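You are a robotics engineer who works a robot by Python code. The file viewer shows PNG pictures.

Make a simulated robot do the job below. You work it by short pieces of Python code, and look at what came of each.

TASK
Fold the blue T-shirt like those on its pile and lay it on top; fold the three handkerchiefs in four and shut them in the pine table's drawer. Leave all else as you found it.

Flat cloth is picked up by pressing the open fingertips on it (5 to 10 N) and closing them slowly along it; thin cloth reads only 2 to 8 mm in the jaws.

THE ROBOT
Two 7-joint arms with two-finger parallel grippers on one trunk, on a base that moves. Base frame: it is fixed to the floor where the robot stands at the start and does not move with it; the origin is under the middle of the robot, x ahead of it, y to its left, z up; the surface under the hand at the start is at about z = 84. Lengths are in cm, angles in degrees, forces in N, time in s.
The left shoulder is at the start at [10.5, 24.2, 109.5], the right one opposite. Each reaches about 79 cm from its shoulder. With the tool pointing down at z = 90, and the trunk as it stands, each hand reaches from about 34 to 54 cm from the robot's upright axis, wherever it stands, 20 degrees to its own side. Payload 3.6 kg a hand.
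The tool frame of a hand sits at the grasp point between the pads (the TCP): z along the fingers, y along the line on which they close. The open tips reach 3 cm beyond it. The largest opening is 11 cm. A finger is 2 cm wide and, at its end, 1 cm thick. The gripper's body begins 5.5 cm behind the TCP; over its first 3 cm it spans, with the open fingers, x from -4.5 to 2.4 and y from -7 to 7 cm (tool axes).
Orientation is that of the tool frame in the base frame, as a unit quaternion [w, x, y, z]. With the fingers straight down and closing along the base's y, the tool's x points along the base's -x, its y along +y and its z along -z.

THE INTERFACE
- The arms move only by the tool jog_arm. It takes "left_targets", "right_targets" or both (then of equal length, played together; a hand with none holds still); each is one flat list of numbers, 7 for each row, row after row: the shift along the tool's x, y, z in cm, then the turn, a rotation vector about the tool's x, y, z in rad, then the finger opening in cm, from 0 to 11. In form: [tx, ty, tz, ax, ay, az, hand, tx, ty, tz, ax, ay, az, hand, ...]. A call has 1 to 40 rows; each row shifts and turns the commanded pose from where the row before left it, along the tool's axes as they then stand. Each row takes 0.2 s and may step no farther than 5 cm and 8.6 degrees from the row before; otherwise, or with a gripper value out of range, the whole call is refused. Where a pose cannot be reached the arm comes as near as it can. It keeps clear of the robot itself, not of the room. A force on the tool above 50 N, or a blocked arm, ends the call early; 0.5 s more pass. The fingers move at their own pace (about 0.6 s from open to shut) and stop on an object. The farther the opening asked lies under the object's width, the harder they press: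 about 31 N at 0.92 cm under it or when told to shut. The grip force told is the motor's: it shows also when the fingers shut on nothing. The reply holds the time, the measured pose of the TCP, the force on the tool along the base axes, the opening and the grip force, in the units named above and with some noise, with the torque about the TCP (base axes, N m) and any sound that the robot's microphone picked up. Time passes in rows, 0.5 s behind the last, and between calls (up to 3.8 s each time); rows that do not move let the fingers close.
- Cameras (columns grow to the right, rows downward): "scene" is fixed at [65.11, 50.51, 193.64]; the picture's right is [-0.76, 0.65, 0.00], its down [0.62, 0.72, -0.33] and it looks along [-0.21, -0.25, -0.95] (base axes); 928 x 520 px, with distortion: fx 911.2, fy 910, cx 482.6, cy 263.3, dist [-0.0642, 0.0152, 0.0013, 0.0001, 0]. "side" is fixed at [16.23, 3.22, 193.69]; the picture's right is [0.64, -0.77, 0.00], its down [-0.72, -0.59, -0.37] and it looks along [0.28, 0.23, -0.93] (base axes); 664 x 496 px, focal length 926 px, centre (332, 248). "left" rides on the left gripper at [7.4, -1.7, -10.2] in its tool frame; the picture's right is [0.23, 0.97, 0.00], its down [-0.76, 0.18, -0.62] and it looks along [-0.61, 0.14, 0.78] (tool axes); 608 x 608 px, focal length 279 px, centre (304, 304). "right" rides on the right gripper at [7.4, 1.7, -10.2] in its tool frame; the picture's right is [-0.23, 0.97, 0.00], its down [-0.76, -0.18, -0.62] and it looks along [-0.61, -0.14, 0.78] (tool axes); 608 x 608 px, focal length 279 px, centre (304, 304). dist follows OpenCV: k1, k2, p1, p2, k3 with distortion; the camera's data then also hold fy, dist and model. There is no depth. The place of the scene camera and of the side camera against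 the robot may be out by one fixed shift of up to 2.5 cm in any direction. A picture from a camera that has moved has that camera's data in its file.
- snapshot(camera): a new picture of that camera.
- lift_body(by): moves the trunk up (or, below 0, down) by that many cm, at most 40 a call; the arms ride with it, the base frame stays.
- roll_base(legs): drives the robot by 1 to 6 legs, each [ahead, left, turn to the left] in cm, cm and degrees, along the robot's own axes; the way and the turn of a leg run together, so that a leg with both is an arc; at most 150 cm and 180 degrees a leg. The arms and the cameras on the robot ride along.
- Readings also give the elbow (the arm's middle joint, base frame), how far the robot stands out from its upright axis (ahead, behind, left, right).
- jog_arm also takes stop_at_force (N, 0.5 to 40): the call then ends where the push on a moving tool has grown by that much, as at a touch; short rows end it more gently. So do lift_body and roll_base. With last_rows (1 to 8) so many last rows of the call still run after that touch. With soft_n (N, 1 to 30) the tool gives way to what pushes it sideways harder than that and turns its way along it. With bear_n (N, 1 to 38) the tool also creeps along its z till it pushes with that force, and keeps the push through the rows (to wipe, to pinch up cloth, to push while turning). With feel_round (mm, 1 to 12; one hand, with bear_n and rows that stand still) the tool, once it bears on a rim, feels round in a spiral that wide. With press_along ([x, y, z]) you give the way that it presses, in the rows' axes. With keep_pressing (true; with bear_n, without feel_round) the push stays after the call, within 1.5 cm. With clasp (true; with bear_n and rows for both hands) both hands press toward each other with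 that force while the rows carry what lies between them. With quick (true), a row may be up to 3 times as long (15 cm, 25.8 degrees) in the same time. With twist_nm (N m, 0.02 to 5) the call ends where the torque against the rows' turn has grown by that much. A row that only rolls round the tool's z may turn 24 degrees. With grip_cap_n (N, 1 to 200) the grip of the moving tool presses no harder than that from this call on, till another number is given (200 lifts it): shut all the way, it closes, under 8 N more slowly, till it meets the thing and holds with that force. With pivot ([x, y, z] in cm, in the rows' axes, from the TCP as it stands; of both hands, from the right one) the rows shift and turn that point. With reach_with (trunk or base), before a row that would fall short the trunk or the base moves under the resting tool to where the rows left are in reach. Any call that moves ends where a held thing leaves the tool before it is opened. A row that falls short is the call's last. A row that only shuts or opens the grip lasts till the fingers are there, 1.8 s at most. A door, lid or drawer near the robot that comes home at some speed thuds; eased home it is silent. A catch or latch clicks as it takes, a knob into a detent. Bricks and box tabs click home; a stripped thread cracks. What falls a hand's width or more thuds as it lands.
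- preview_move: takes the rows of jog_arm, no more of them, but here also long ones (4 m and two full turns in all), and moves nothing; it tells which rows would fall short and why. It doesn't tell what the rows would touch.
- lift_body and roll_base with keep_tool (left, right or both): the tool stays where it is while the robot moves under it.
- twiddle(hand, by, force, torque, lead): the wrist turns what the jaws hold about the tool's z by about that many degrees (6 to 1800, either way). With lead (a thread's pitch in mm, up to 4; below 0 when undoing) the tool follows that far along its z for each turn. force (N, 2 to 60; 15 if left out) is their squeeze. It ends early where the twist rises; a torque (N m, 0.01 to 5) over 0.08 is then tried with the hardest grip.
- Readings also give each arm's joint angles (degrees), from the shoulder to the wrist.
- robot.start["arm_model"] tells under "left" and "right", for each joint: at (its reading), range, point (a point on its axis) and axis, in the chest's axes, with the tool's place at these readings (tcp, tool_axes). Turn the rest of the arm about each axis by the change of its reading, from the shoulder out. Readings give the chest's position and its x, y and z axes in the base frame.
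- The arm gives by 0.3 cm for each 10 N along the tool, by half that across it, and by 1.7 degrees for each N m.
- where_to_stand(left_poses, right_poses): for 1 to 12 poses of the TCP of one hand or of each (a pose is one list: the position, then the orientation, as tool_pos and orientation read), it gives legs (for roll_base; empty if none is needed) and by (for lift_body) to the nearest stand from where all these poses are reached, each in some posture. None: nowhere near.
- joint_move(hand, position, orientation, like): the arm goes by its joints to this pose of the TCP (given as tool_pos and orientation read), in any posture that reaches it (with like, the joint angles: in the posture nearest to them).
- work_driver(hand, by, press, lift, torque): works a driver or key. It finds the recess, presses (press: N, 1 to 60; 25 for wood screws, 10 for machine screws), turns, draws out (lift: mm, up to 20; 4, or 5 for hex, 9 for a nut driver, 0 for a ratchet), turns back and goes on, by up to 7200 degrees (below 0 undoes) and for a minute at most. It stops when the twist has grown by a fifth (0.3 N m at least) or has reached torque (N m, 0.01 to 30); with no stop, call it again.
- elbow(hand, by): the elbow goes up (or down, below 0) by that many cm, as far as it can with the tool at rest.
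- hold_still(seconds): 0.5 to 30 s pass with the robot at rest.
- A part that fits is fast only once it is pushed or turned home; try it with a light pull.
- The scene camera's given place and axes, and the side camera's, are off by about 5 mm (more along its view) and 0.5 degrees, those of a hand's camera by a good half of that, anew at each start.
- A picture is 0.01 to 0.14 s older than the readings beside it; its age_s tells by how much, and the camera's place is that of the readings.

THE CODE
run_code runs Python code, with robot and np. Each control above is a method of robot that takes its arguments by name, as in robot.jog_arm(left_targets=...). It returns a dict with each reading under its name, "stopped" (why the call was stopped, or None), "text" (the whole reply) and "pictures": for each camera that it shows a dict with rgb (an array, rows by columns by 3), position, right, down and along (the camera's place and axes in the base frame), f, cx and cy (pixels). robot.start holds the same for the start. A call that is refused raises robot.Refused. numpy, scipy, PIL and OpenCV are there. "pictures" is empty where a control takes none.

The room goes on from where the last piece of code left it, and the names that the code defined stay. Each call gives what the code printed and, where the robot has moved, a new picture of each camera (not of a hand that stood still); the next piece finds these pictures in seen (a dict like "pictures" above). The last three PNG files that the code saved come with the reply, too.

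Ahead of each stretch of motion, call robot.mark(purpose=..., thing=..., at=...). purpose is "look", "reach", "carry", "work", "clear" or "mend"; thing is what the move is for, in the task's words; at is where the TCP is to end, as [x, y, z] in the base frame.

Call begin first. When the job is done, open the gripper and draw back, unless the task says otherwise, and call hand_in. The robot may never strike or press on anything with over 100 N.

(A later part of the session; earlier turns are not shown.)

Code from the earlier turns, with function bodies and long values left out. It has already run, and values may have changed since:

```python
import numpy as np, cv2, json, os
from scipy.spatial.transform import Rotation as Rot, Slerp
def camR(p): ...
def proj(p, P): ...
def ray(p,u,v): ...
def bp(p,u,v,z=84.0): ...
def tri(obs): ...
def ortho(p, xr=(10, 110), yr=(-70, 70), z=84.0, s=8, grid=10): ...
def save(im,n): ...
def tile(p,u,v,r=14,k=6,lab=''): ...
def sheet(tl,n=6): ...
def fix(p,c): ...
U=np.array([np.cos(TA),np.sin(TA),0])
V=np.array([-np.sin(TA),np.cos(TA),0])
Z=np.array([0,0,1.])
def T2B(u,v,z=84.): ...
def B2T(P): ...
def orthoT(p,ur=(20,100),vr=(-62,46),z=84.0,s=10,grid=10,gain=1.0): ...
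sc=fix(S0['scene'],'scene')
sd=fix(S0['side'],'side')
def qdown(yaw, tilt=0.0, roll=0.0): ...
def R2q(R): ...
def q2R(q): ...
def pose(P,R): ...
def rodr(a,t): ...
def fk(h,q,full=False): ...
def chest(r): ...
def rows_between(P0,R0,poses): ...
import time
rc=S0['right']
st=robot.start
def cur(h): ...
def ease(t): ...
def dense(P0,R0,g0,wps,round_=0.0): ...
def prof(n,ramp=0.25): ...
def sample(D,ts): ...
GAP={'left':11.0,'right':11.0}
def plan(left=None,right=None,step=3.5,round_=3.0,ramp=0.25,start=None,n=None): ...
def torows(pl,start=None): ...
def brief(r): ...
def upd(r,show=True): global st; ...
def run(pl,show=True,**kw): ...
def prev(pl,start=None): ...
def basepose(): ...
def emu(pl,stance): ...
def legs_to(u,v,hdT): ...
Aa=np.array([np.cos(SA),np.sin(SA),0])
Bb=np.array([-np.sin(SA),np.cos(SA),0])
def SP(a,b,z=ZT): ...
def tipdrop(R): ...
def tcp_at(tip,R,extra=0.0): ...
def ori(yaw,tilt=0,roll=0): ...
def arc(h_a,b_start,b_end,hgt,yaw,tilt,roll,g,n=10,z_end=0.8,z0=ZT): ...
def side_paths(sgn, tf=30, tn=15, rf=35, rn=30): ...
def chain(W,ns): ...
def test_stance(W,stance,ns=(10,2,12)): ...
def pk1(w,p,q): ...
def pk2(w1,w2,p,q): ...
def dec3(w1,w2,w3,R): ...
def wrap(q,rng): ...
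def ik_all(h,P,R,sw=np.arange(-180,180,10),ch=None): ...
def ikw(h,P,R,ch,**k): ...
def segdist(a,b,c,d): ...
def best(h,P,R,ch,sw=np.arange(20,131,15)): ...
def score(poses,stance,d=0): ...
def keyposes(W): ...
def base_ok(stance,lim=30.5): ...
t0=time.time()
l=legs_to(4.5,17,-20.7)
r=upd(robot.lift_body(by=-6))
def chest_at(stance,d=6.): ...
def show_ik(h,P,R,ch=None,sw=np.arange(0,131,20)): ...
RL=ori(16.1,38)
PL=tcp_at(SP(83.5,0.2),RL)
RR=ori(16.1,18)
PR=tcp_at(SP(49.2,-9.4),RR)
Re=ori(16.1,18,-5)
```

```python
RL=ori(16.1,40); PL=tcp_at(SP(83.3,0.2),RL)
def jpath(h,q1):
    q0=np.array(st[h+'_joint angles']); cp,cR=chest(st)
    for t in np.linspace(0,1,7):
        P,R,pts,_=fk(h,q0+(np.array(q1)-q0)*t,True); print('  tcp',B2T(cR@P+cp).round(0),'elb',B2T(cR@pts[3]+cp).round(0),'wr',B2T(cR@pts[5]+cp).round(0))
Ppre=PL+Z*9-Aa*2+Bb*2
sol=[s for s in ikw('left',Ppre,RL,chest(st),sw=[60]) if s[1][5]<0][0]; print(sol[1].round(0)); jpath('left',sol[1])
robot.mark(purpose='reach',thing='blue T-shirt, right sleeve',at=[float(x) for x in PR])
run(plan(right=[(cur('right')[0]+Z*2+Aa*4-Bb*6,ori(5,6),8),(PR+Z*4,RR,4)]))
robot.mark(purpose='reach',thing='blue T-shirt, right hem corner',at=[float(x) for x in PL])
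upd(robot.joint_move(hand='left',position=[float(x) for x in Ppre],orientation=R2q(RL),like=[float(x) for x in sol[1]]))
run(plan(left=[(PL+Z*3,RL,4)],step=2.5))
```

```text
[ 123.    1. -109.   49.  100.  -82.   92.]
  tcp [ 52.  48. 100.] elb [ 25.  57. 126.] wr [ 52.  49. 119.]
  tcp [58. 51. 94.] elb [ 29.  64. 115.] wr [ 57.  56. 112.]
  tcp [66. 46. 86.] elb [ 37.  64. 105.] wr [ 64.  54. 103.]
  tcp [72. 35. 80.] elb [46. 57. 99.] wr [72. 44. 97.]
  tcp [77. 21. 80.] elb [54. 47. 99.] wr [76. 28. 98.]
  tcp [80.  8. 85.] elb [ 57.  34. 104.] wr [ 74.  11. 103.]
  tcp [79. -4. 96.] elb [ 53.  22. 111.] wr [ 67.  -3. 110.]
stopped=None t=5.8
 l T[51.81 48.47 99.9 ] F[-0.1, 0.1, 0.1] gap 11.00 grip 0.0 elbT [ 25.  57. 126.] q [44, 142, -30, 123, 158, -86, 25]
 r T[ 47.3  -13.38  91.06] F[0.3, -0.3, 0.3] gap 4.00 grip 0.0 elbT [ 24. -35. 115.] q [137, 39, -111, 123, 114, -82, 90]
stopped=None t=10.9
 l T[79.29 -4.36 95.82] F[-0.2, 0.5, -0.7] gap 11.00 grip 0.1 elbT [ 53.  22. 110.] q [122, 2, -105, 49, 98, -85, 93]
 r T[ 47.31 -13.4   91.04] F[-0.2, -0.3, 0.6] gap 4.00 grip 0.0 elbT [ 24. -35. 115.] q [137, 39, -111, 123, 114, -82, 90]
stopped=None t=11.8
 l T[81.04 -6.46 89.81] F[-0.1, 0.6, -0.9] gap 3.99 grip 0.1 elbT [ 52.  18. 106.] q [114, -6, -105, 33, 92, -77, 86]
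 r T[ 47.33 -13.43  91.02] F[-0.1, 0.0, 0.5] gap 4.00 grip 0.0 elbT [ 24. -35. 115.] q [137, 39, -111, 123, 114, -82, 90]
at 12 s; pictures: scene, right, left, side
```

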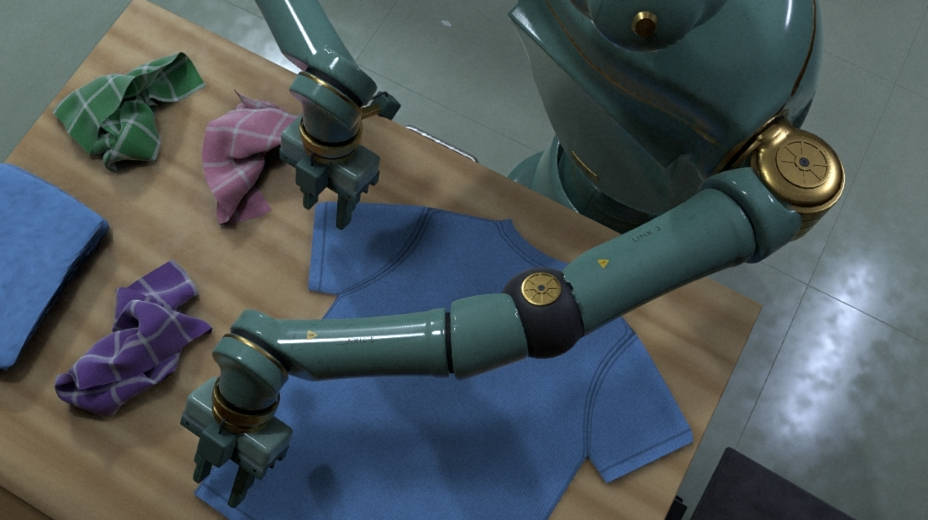

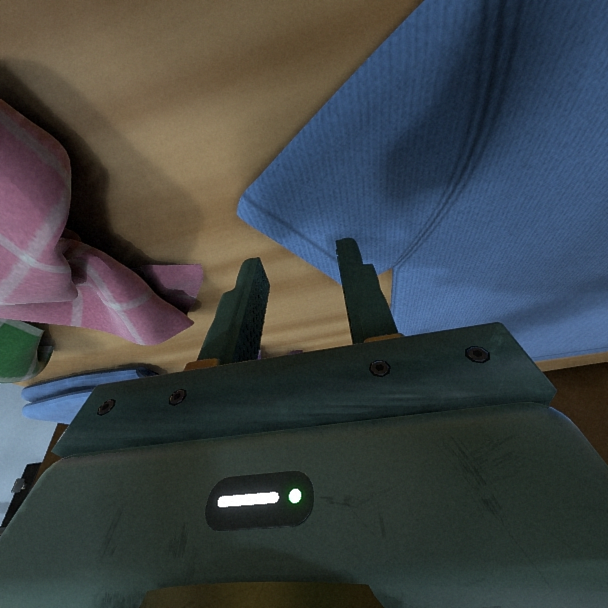

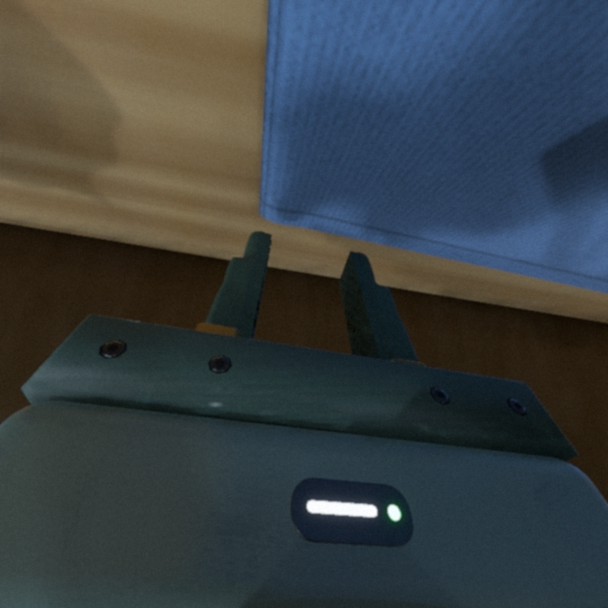

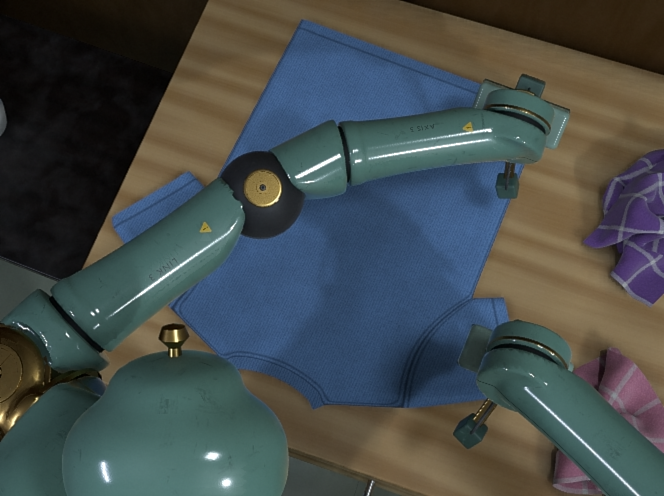

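```python
def toS(P): return np.array([P@Aa,P@Bb,P[2]]).round(2)
print('I',toS(bp(seen['left'],260,216,84.2)),'F',toS(bp(seen['right'],237,212,84.2)))
print('I tri',toS(tri([(seen['left'],260,216),(sc,195,493),(sd,545,108)])[0]))
print('F tri',toS(tri([(seen['right'],237,212),(rc,324,319)])[0]))
def zoom(p,x0,y0,x1,y1,k=3,gain=1.0):
    im=cv2.resize(np.ascontiguousarray(p['rgb'][y0:y1,x0:x1]),None,fx=k,fy=k,interpolation=cv2.INTER_CUBIC)
    return np.clip(im.astype(float)*gain,0,255).astype(np.uint8)
save(zoom(seen['right'],0,330,220,450,5,1.4),'o1.png')
for h in ('left','right'):
    P,R=cur(h); print(h,proj(seen[h],np.array([P+R@np.array([x,y,3]) for x in (1,-1) for y in (-2,2)])).round(0).tolist())
save(np.hstack([zoom(seen['left'],190,180,430,370,3,1.6),zoom(seen['right'],180,180,420,370,3,1.6)]),'o2.png')
```

```text
I [85.8  -2.66 84.2 ] F [ 48.13 -13.18  84.2 ]
I tri [85.59 -2.6  84.4 ]
F tri [ 49.09 -13.6   82.75]
left [[269.0, 235.0], [344.0, 251.0], [263.0, 268.0], [333.0, 282.0]]
right [[263.0, 251.0], [338.0, 235.0], [274.0, 281.0], [344.0, 268.0]]
at 12 s; pictures: o1.png, o2.png
```

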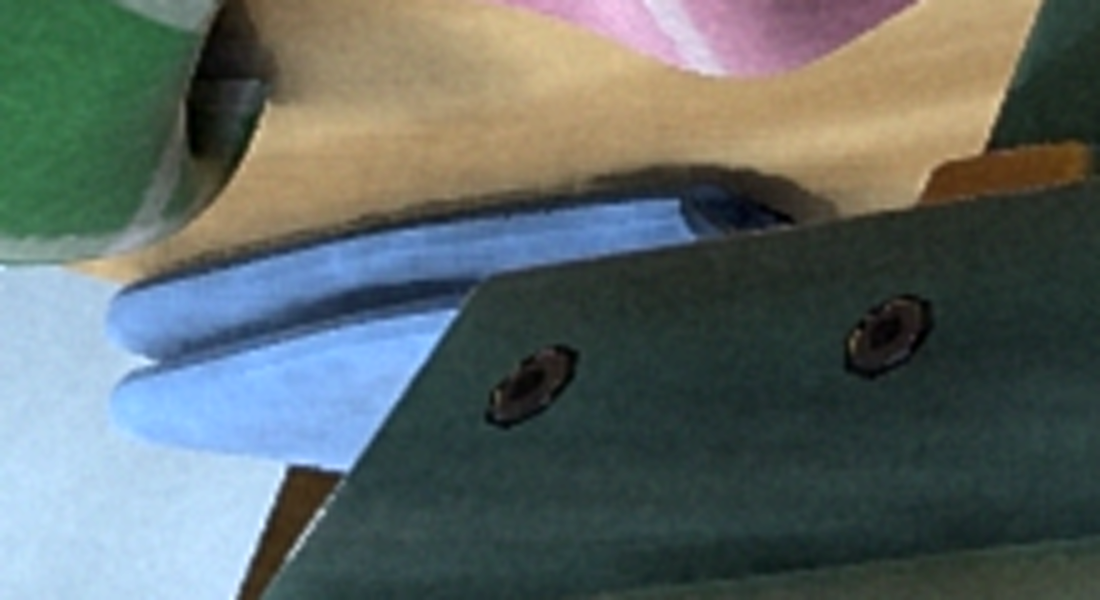

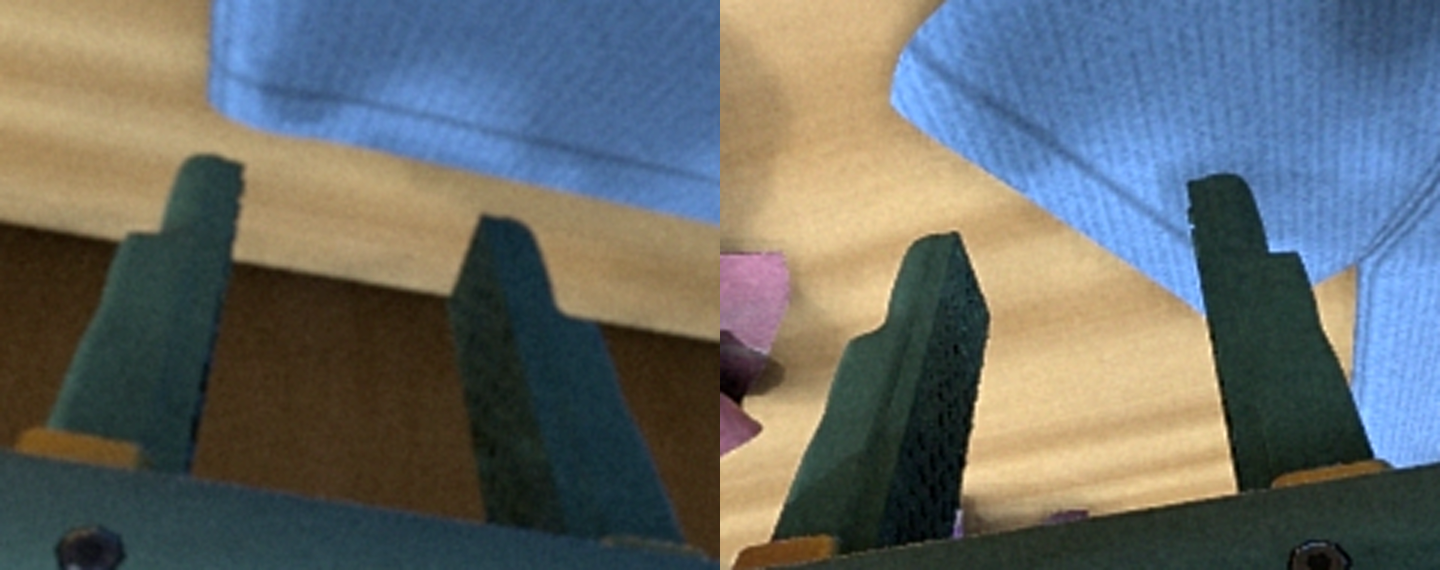

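```python
def pinch(hands,force=7,g0=None,pre=4,dg=0.4,show=True):
    kw={}; d=np.mean([cur(h)[1].T@(-Z) for h in hands],0); d/=np.linalg.norm(d)
    n=int(np.ceil(max(GAP[h] for h in hands)/dg))
    for h in hands:
        gs=[GAP[h]]*pre+list(np.linspace(GAP[h],0,n+1)[1:])+[0,0]
        kw[h+'_targets']=[float(x) for g in gs for x in (0,0,0,0,0,0,g)]
    r=upd(robot.jog_arm(bear_n=force,press_along=[float(x) for x in d],**kw),show)
    for h in hands: GAP[h]=0.0
    return r
robot.mark(purpose='reach',thing='blue T-shirt, right hem corner and sleeve',at=[float(x) for x in PL])
PR=tcp_at(SP(49.4,-9.6),RR)
run(plan(left=[(PL+Z*0.5,RL,4)],right=[(PR+Z*0.5,RR,4)],step=1.2),stop_at_force=5)
r=pinch(['left','right']); print(r['text'][-700:])
```

```text
stopped=None t=13.6
 l T[81.21 -6.46 87.31] F[-0.2, 0.7, -0.3] gap 3.99 grip 0.1 elbT [ 52.  18. 104.] q [111, -7, -106, 32, 90, -74, 85]
 r T[ 47.48 -13.47  87.62] F[0.0, -0.2, 0.5] gap 4.00 grip 0.1 elbT [ 25. -35. 113.] q [132, 38, -112, 123, 107, -79, 92]
stopped=None t=27.9
 l T[81.27 -6.42 87.23] F[-1.1, 0.8, 6.7] gap 0.43 grip 8.8 elbT [ 52.  18. 104.] q [110, -7, -105, 32, 89, -73, 85]
 r T[ 47.3  -13.41  87.21] F[0.3, 0.2, 7.0] gap 0.45 grip 2.9 elbT [ 25. -35. 113.] q [132, 38, -113, 124, 106, -79, 92]
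98, 4.26, 87.21]
right_orientation: [0.156, -0.138, 0.978, 0.018]
right_contact_force: [0.3, 0.2, 7.0]
right_mean force: [0.28, -0.08, 6.88]
right_ft_torque: [0.0, 0.02, 0.01]
right_finger_gap: 0.45
right_grip_force: 2.9
right_joint angles: [131.6, 38.1, -112.8, 123.6, 106.2, -79.2, 92.5]
right_elbow: [35.7, -24.09, 112.82]
left joints allow a turn about the tool's z of: [250.0, -80.0]
right joints allow a turn about the tool's z of: [80.0, -270.0]
trunk travel left (down, up): [-15.3, 61.0]
robot x, y, heading: [-1.74, 17.33, -0.2]
stands out: [83.0, 29.0, 30.0, 48.0]
chest position: [9.33, 17.21, 103.9]
chest axes: [[0.9511, -0.0006, -0.3088], [0.0006, 1.0, 0.0], [0.3088, -0.0002, 0.9511]]
at 28 s; pictures: scene, right, left, side
```

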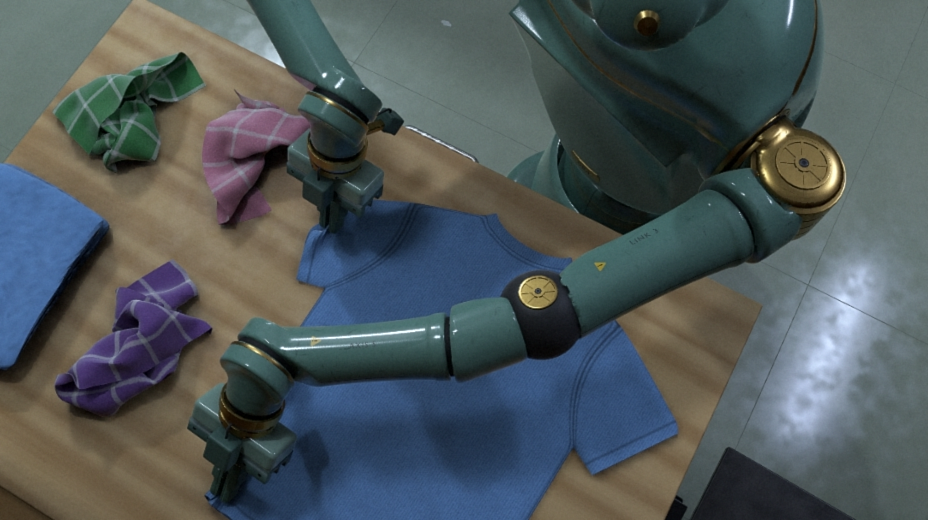

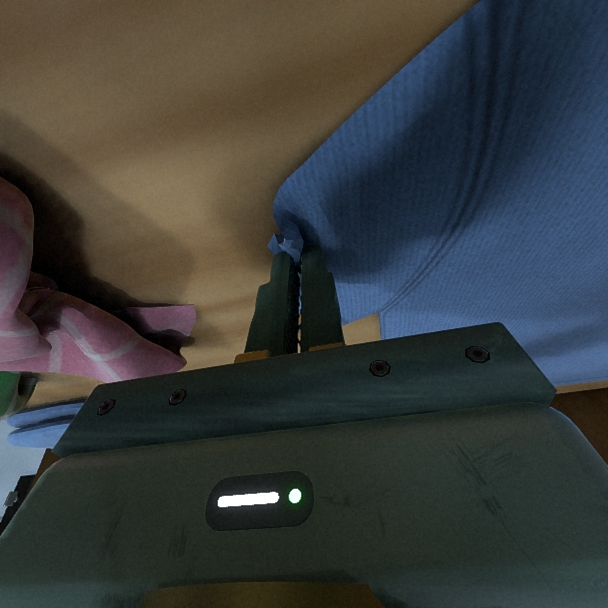

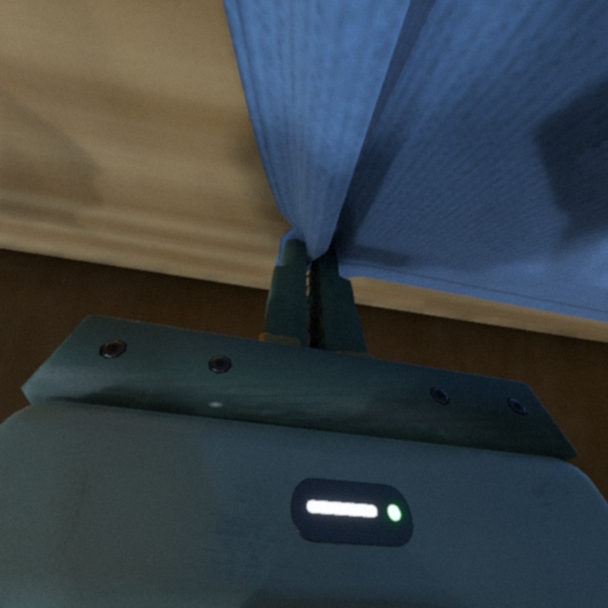

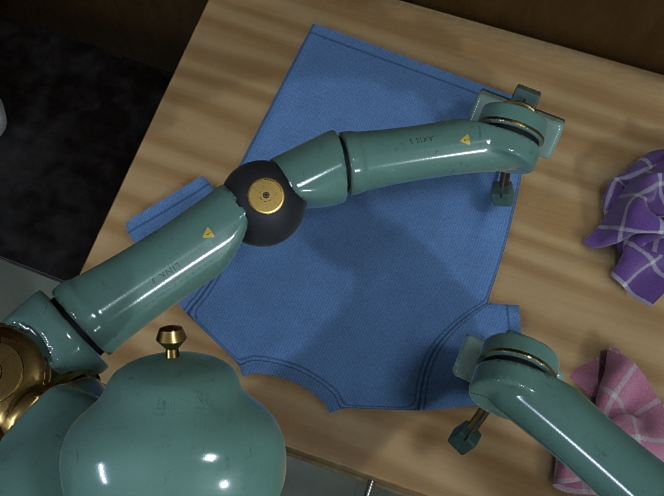

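```python
def SC(): return fix(seen['scene'],'scene')
def SD(): return fix(seen['side'],'side')
print('J',toS(bp(SD(),313,24,84.2)),'A',toS(bp(SC(),678,433,84.2)),'B',toS(bp(SC(),592,474,84.2)),'E',toS(bp(SC(),496,213,84.2)),toS(bp(SD(),330,412,84.2)),'D',toS(bp(SD(),241,374,84.2)))
def tip(h): P,R=cur(h); return P+3*R[:,2]-Z*tipdrop(R)
print(toS(tip('left')),toS(tip('right')))
save(np.hstack([zoom(seen['left'],190,180,430,370,3,1.8),zoom(seen['right'],180,180,420,370,3,1.8)]),'o2.png')
def arc2(a,b_start,b_end,hgt,t0,t1,roll,z0,z1,n=12,g=0,yaw=16.1):
    out=[]
    for i in range(1,n+1):
        t=i/n; th=np.pi*t; R=ori(yaw,t0+(t1-t0)*t,roll*t)
        b=b_start+(b_end-b_start)*(1-np.cos(th))/2
        out.append((tcp_at(SP(a,b,z0+hgt*np.sin(th)+(z1-z0)*t),R),R,g))
    return out
tl_,tr_=toS(tip('left')),toS(tip('right'))
WL=arc2(tl_[0],tl_[1],8.2,3.6,40,25,-35,tl_[2],85.6); WR=arc2(tr_[0],tr_[1],17.6,11,18,18,-8,tr_[2],85.4)
pl=plan(left=WL,right=WR,n=26,round_=0); print(prev(pl))
```

```text
J [85.68 31.82 84.2 ] A [48.26 41.37 84.2 ] B [58.02 35.2  84.2 ] E [36.31  7.67 84.2 ] [36.3  7.7 84.2] D [36.24 19.4  84.2 ]
[83.47  0.25 84.43] [49.17 -9.51 84.1 ]
every row is in reach
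at 28 s; pictures: scene, side, o2.png
```

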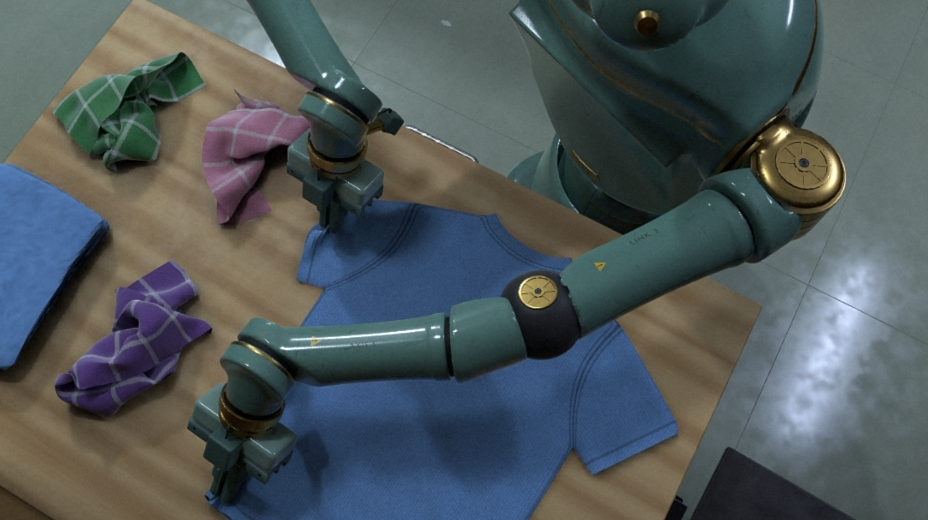

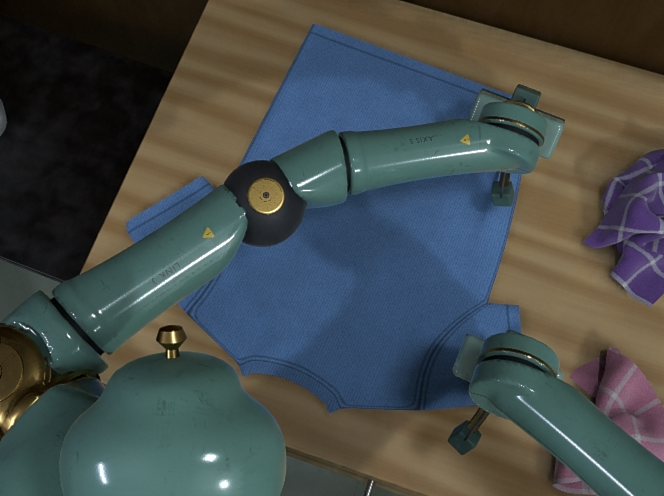

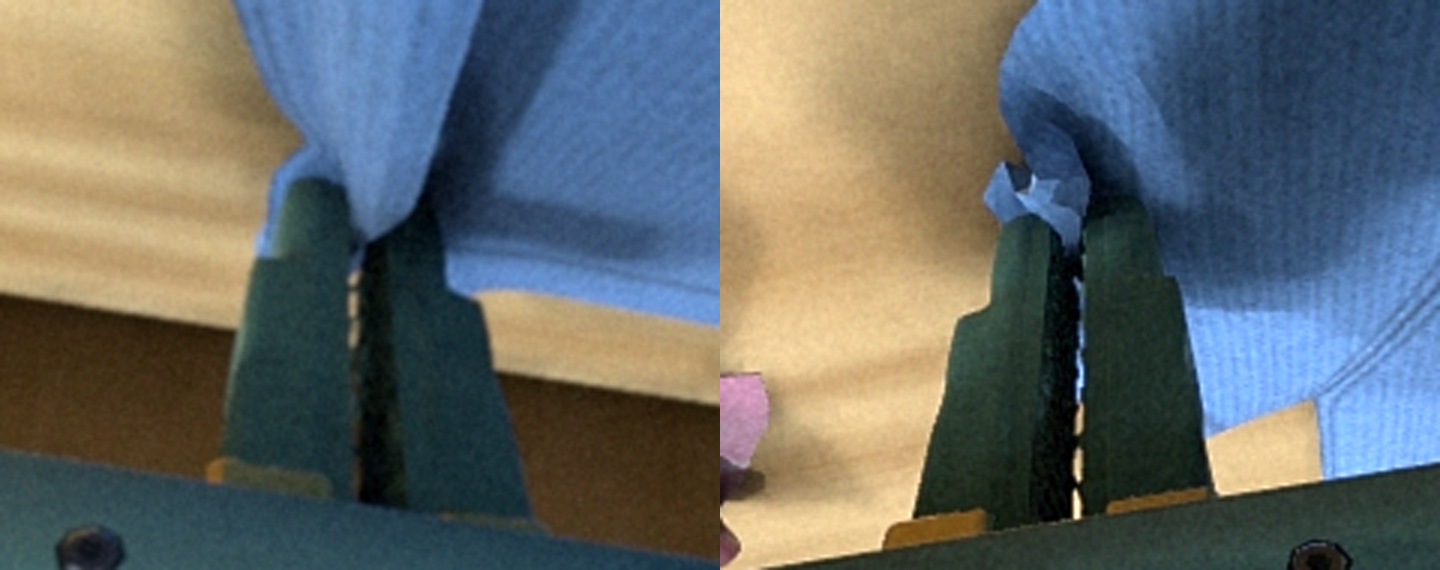

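```python
robot.mark(purpose='work',thing='blue T-shirt, fold the right side in',at=[float(x) for x in pl['right'][-1][0]])
run({h:p[:18] for h,p in pl.items()})
print(toS(tip('left')),toS(tip('right')))
```

```text
stopped=None t=32.0
 l T[82.45  1.21 90.61] F[-1.4, -0.2, -0.8] gap 0.41 grip 7.3 elbT [ 56.  32. 105.] q [111, 22, -92, 60, 98, -65, 82]
 r T[49.12  8.62 96.56] F[0.5, -0.4, -0.1] gap 0.27 grip 31.0 elbT [ 32. -15. 123.] q [148, -3, -104, 101, 133, -85, 107]
[83.52  6.84 87.5 ] [49.18 12.35 93.39]
at 32 s; pictures: scene, right, left, side
```

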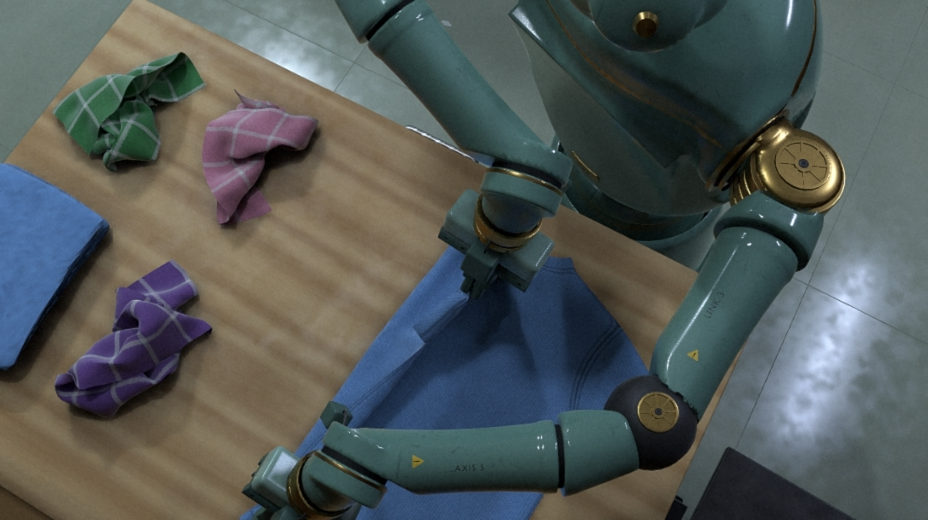

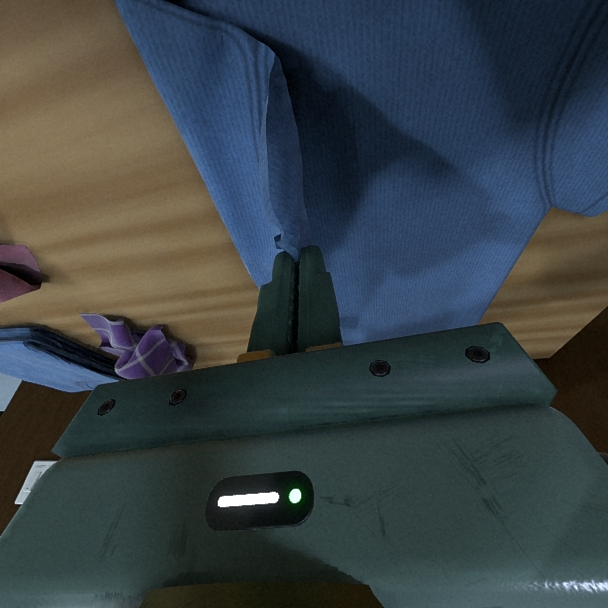

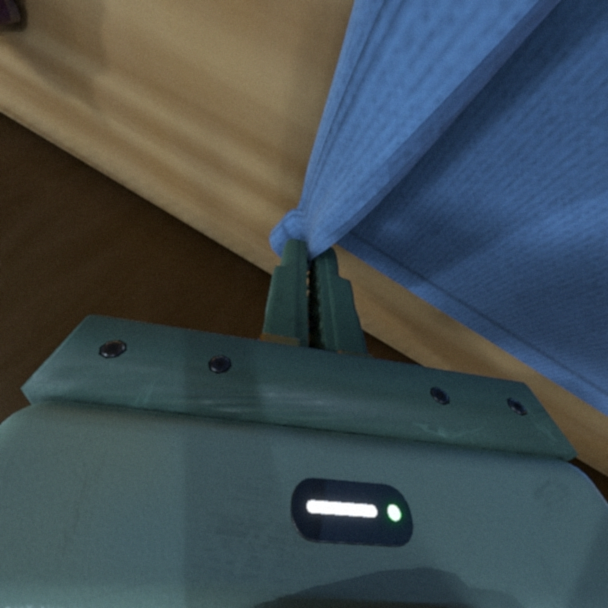

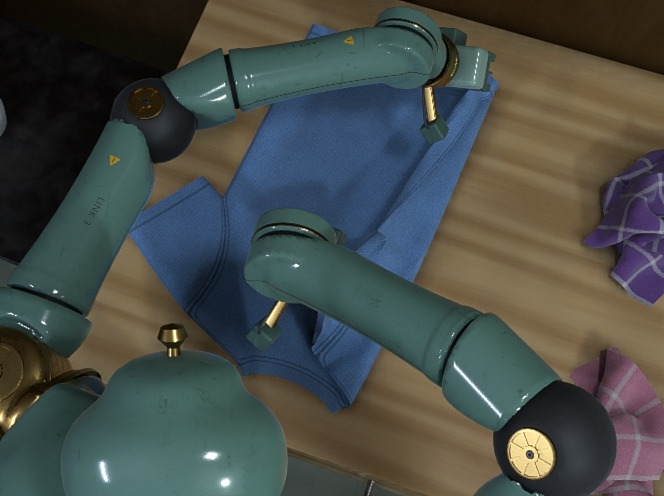

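```python
def orthoF(p,ang,ur,vr,z=84.3,s=12,grid=5,gain=1.4):
    global U,V
    U0,V0=U,V; a=np.radians(ang); U=np.array([np.cos(a),np.sin(a),0]); V=np.array([-np.sin(a),np.cos(a),0])
    try: return orthoT(p,ur,vr,z,s,grid,gain)
    finally: U,V=U0,V0
def both_S(ur=(30,92),vr=(-10,46),s=12,z=84.5,ang=16.1):
    save(np.hstack([orthoF(SC(),ang,ur,vr,z,s),orthoF(SD(),ang,ur,vr,z,s)]),'o1.png')
both_S()
```

```text
at 32 s; pictures: o1.png
```

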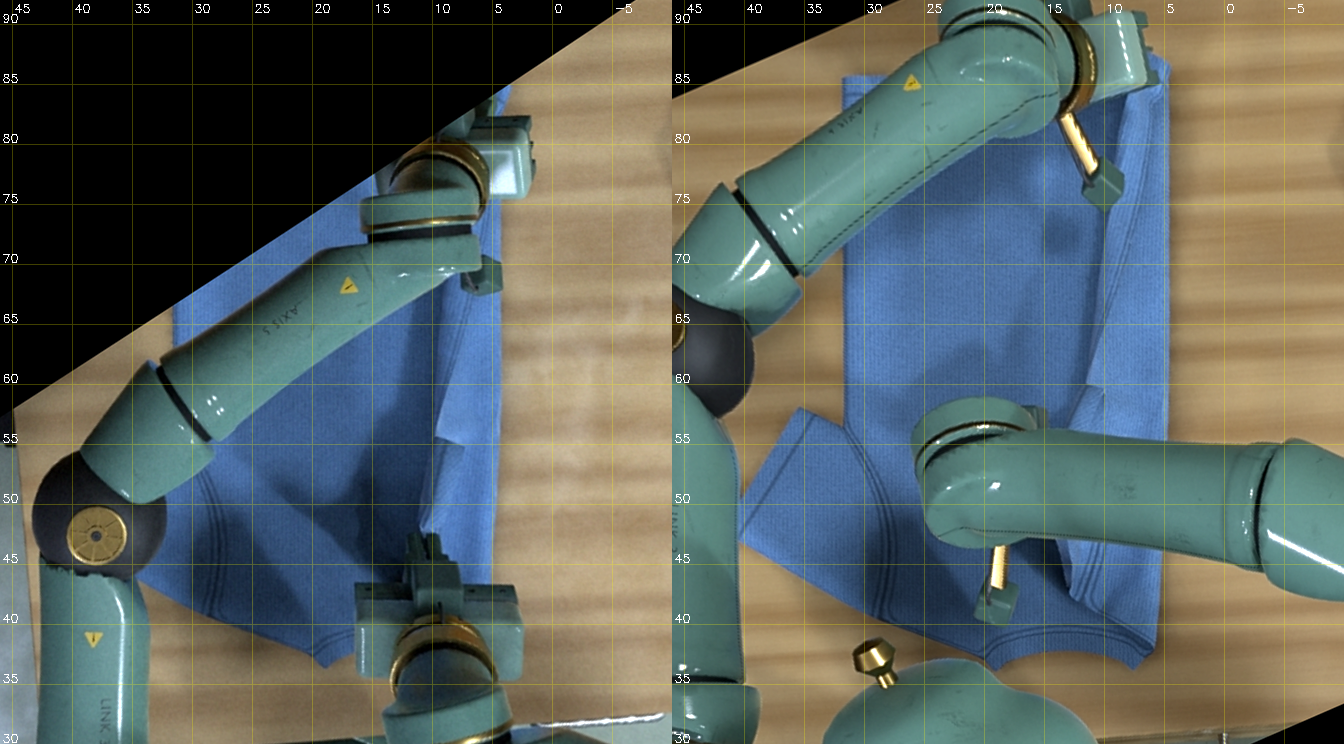

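```python
def at(a,b,z,R,g): return (tcp_at(SP(a,b,z),R),R,g)
RLe=ori(16.1,25,-35); RRe=ori(16.1,18,-10)
pl=plan(left=[at(83.5,7.7,86.6,ori(16.1,27,-31),0),at(83.5,7.9,85.6,RLe,0)],right=[at(49.2,15.6,89.5,ori(16.1,18,-8),0),at(49.2,16.9,85.4,RRe,0)],n=9)
print(prev(pl)); run(pl); both_S()
```

```text
every row is in reach
stopped=None t=34.4
 l T[82.75  2.73 88.57] F[-2.0, -0.1, -0.9] gap 0.41 grip 7.7 elbT [ 57.  35. 103.] q [106, 27, -88, 61, 104, -56, 72]
 r T[49.53 13.3  88.52] F[0.3, -0.3, 0.3] gap 0.27 grip 31.1 elbT [ 35.  -8. 119.] q [142, -18, -110, 94, 128, -82, 111]
at 35 s; pictures: scene, right, left, side, o1.png
```

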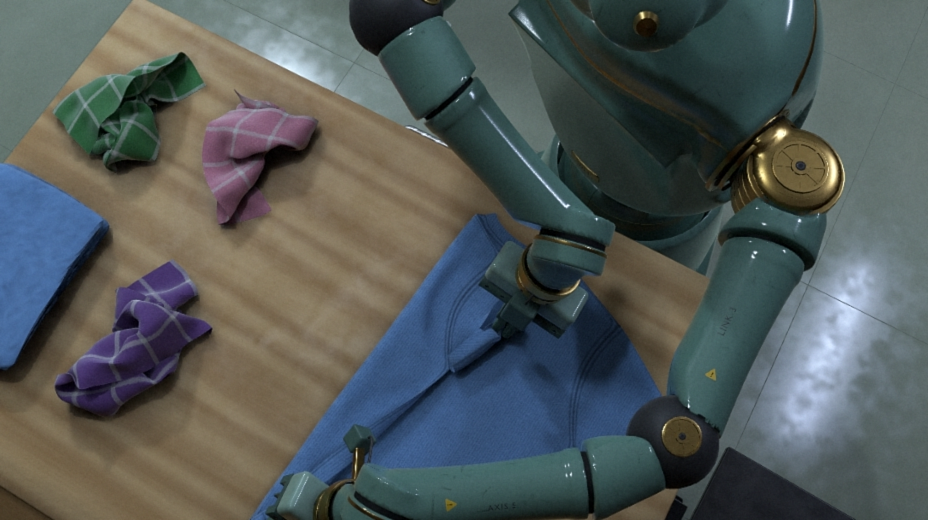

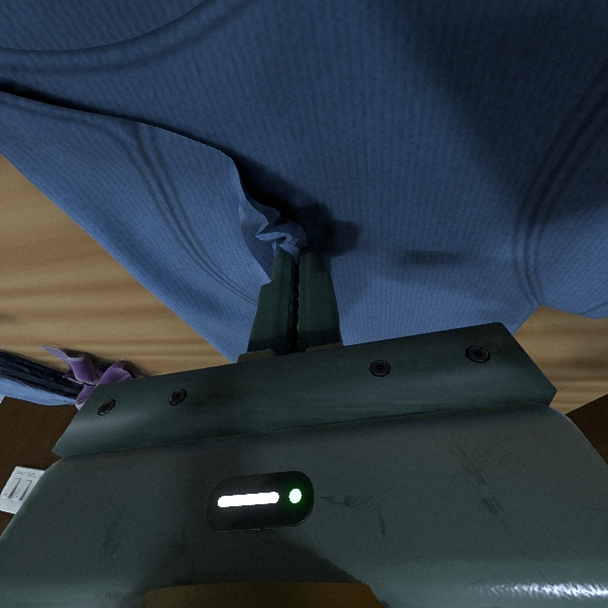

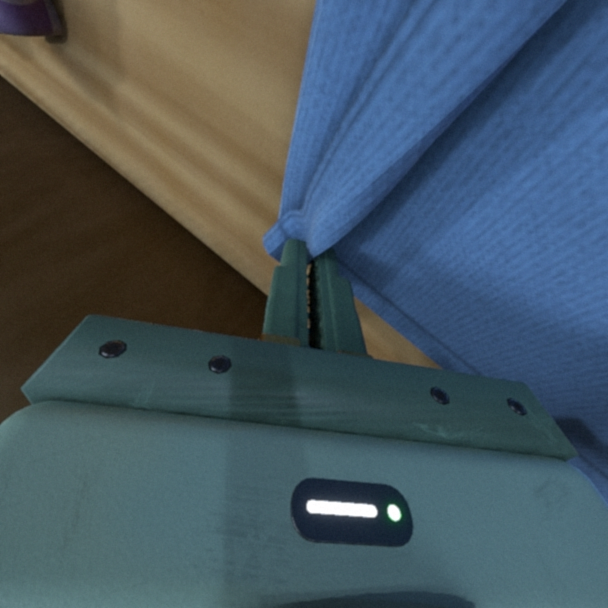

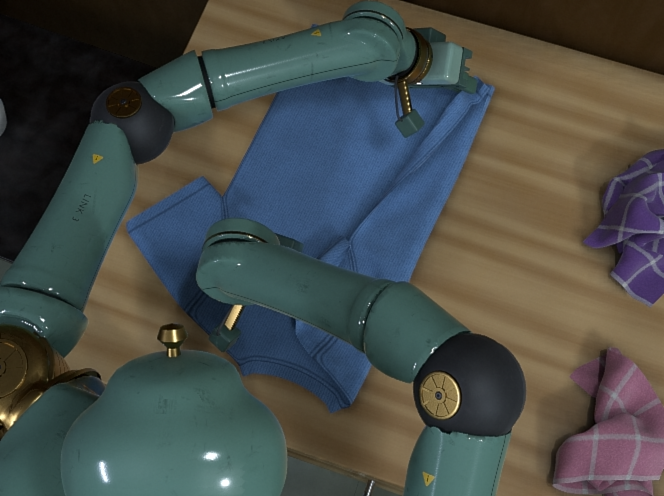

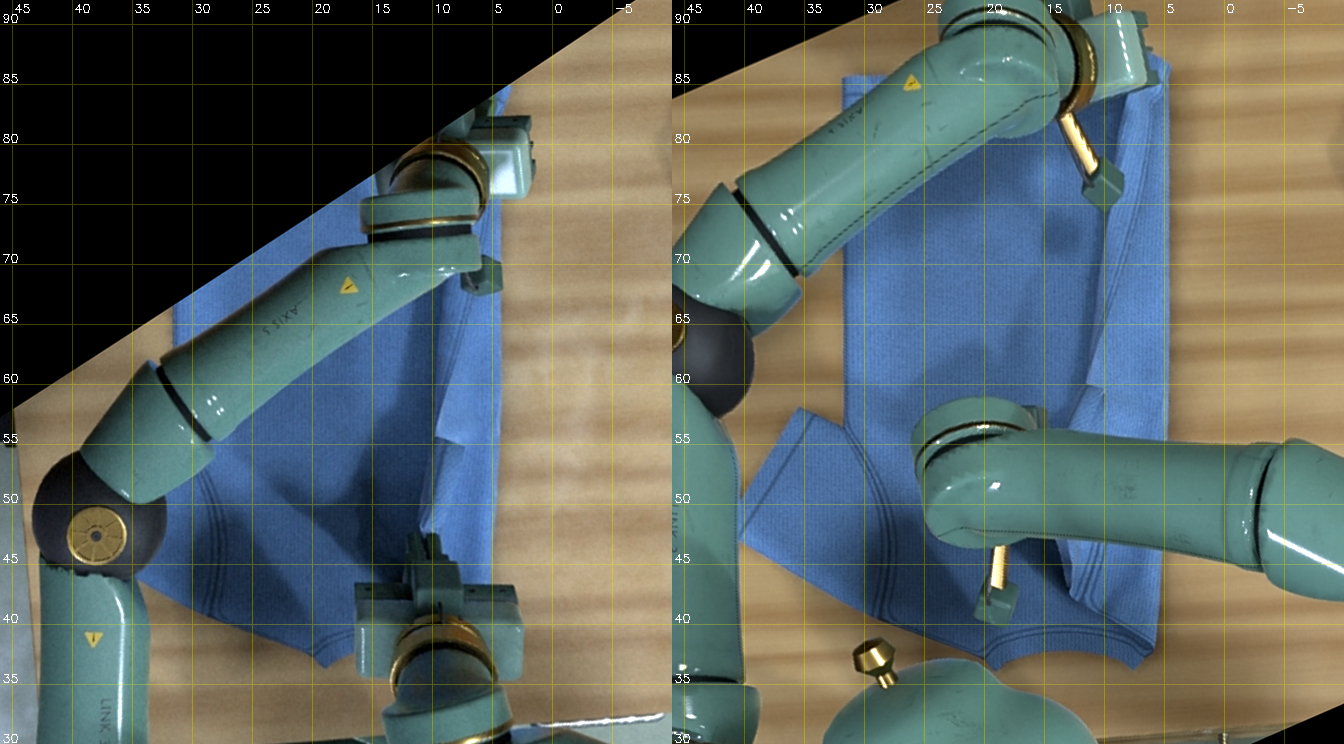

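```python
PIC={}
def snap(*cs):
    for c in cs or ('scene','side'):
        PIC[c]=fix(robot.snapshot(camera=c)['pictures'][c],c)
    return PIC
def SC(): return PIC['scene']
def SD(): return PIC['side']
snap(); both_S()
```

```text
at 35 s; pictures: o1.png
```

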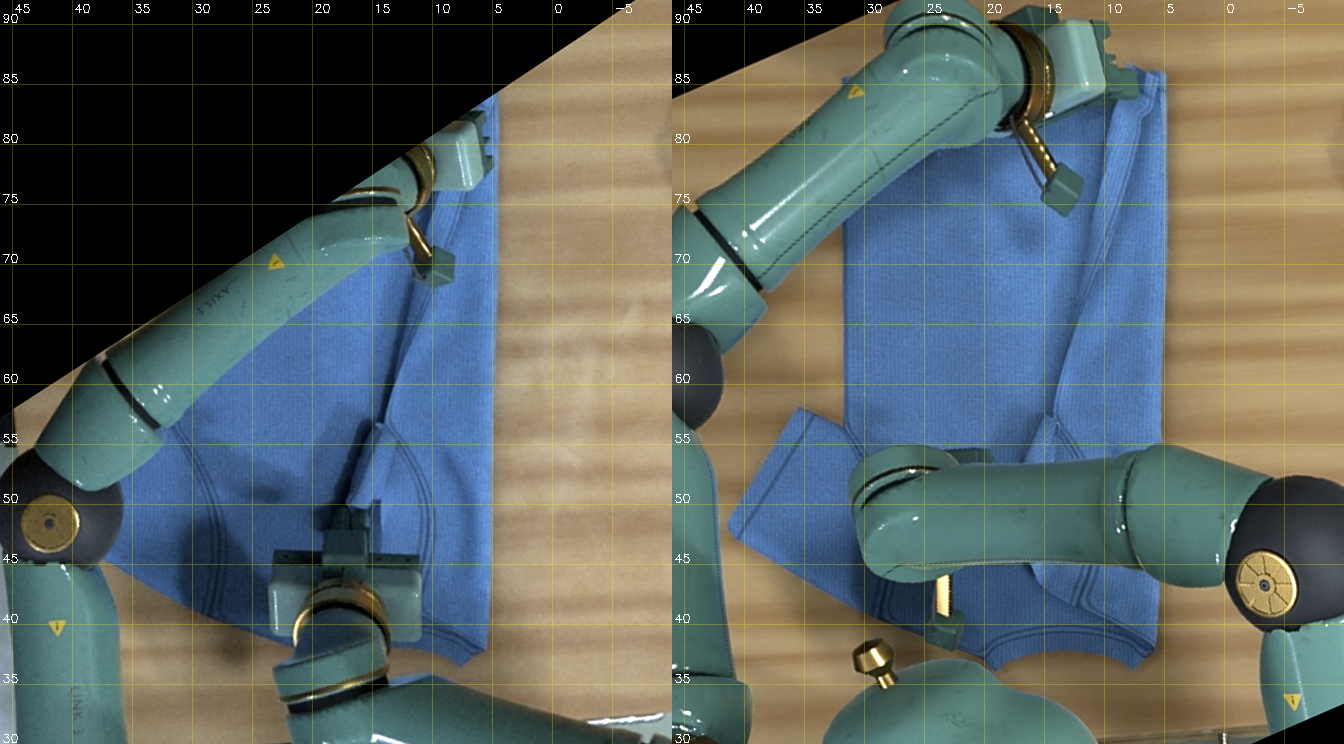

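```python
robot.mark(purpose='clear',thing='blue T-shirt',at=[float(x) for x in cur('left')[0]+Bb*5+Z*3])
Pl,Rl=cur('left'); Pr,Rr=cur('right')
pl={'left':[(Pl,Rl,2.5)],'right':[(Pr,Rr,3.0)]}
run(pl); snap('left','right','scene','side')
save(np.hstack([zoom(PIC['left'],150,100,470,370,2,1.8),zoom(PIC['right'],140,100,460,370,2,1.8)]),'o2.png'); both_S()
```

```text
stopped=None t=35.3
 l T[82.81  2.71 88.6 ] F[-2.1, -0.1, -1.2] gap 2.51 grip 0.2 elbT [ 57.  35. 103.] q [106, 27, -88, 61, 104, -56, 72]
 r T[49.51 13.32 88.51] F[0.4, 0.1, -0.1] gap 2.97 grip 0.1 elbT [ 35.  -8. 119.] q [142, -18, -110, 94, 128, -82, 111]
at 36 s; pictures: scene, right, left, side, o2.png, o1.png
```

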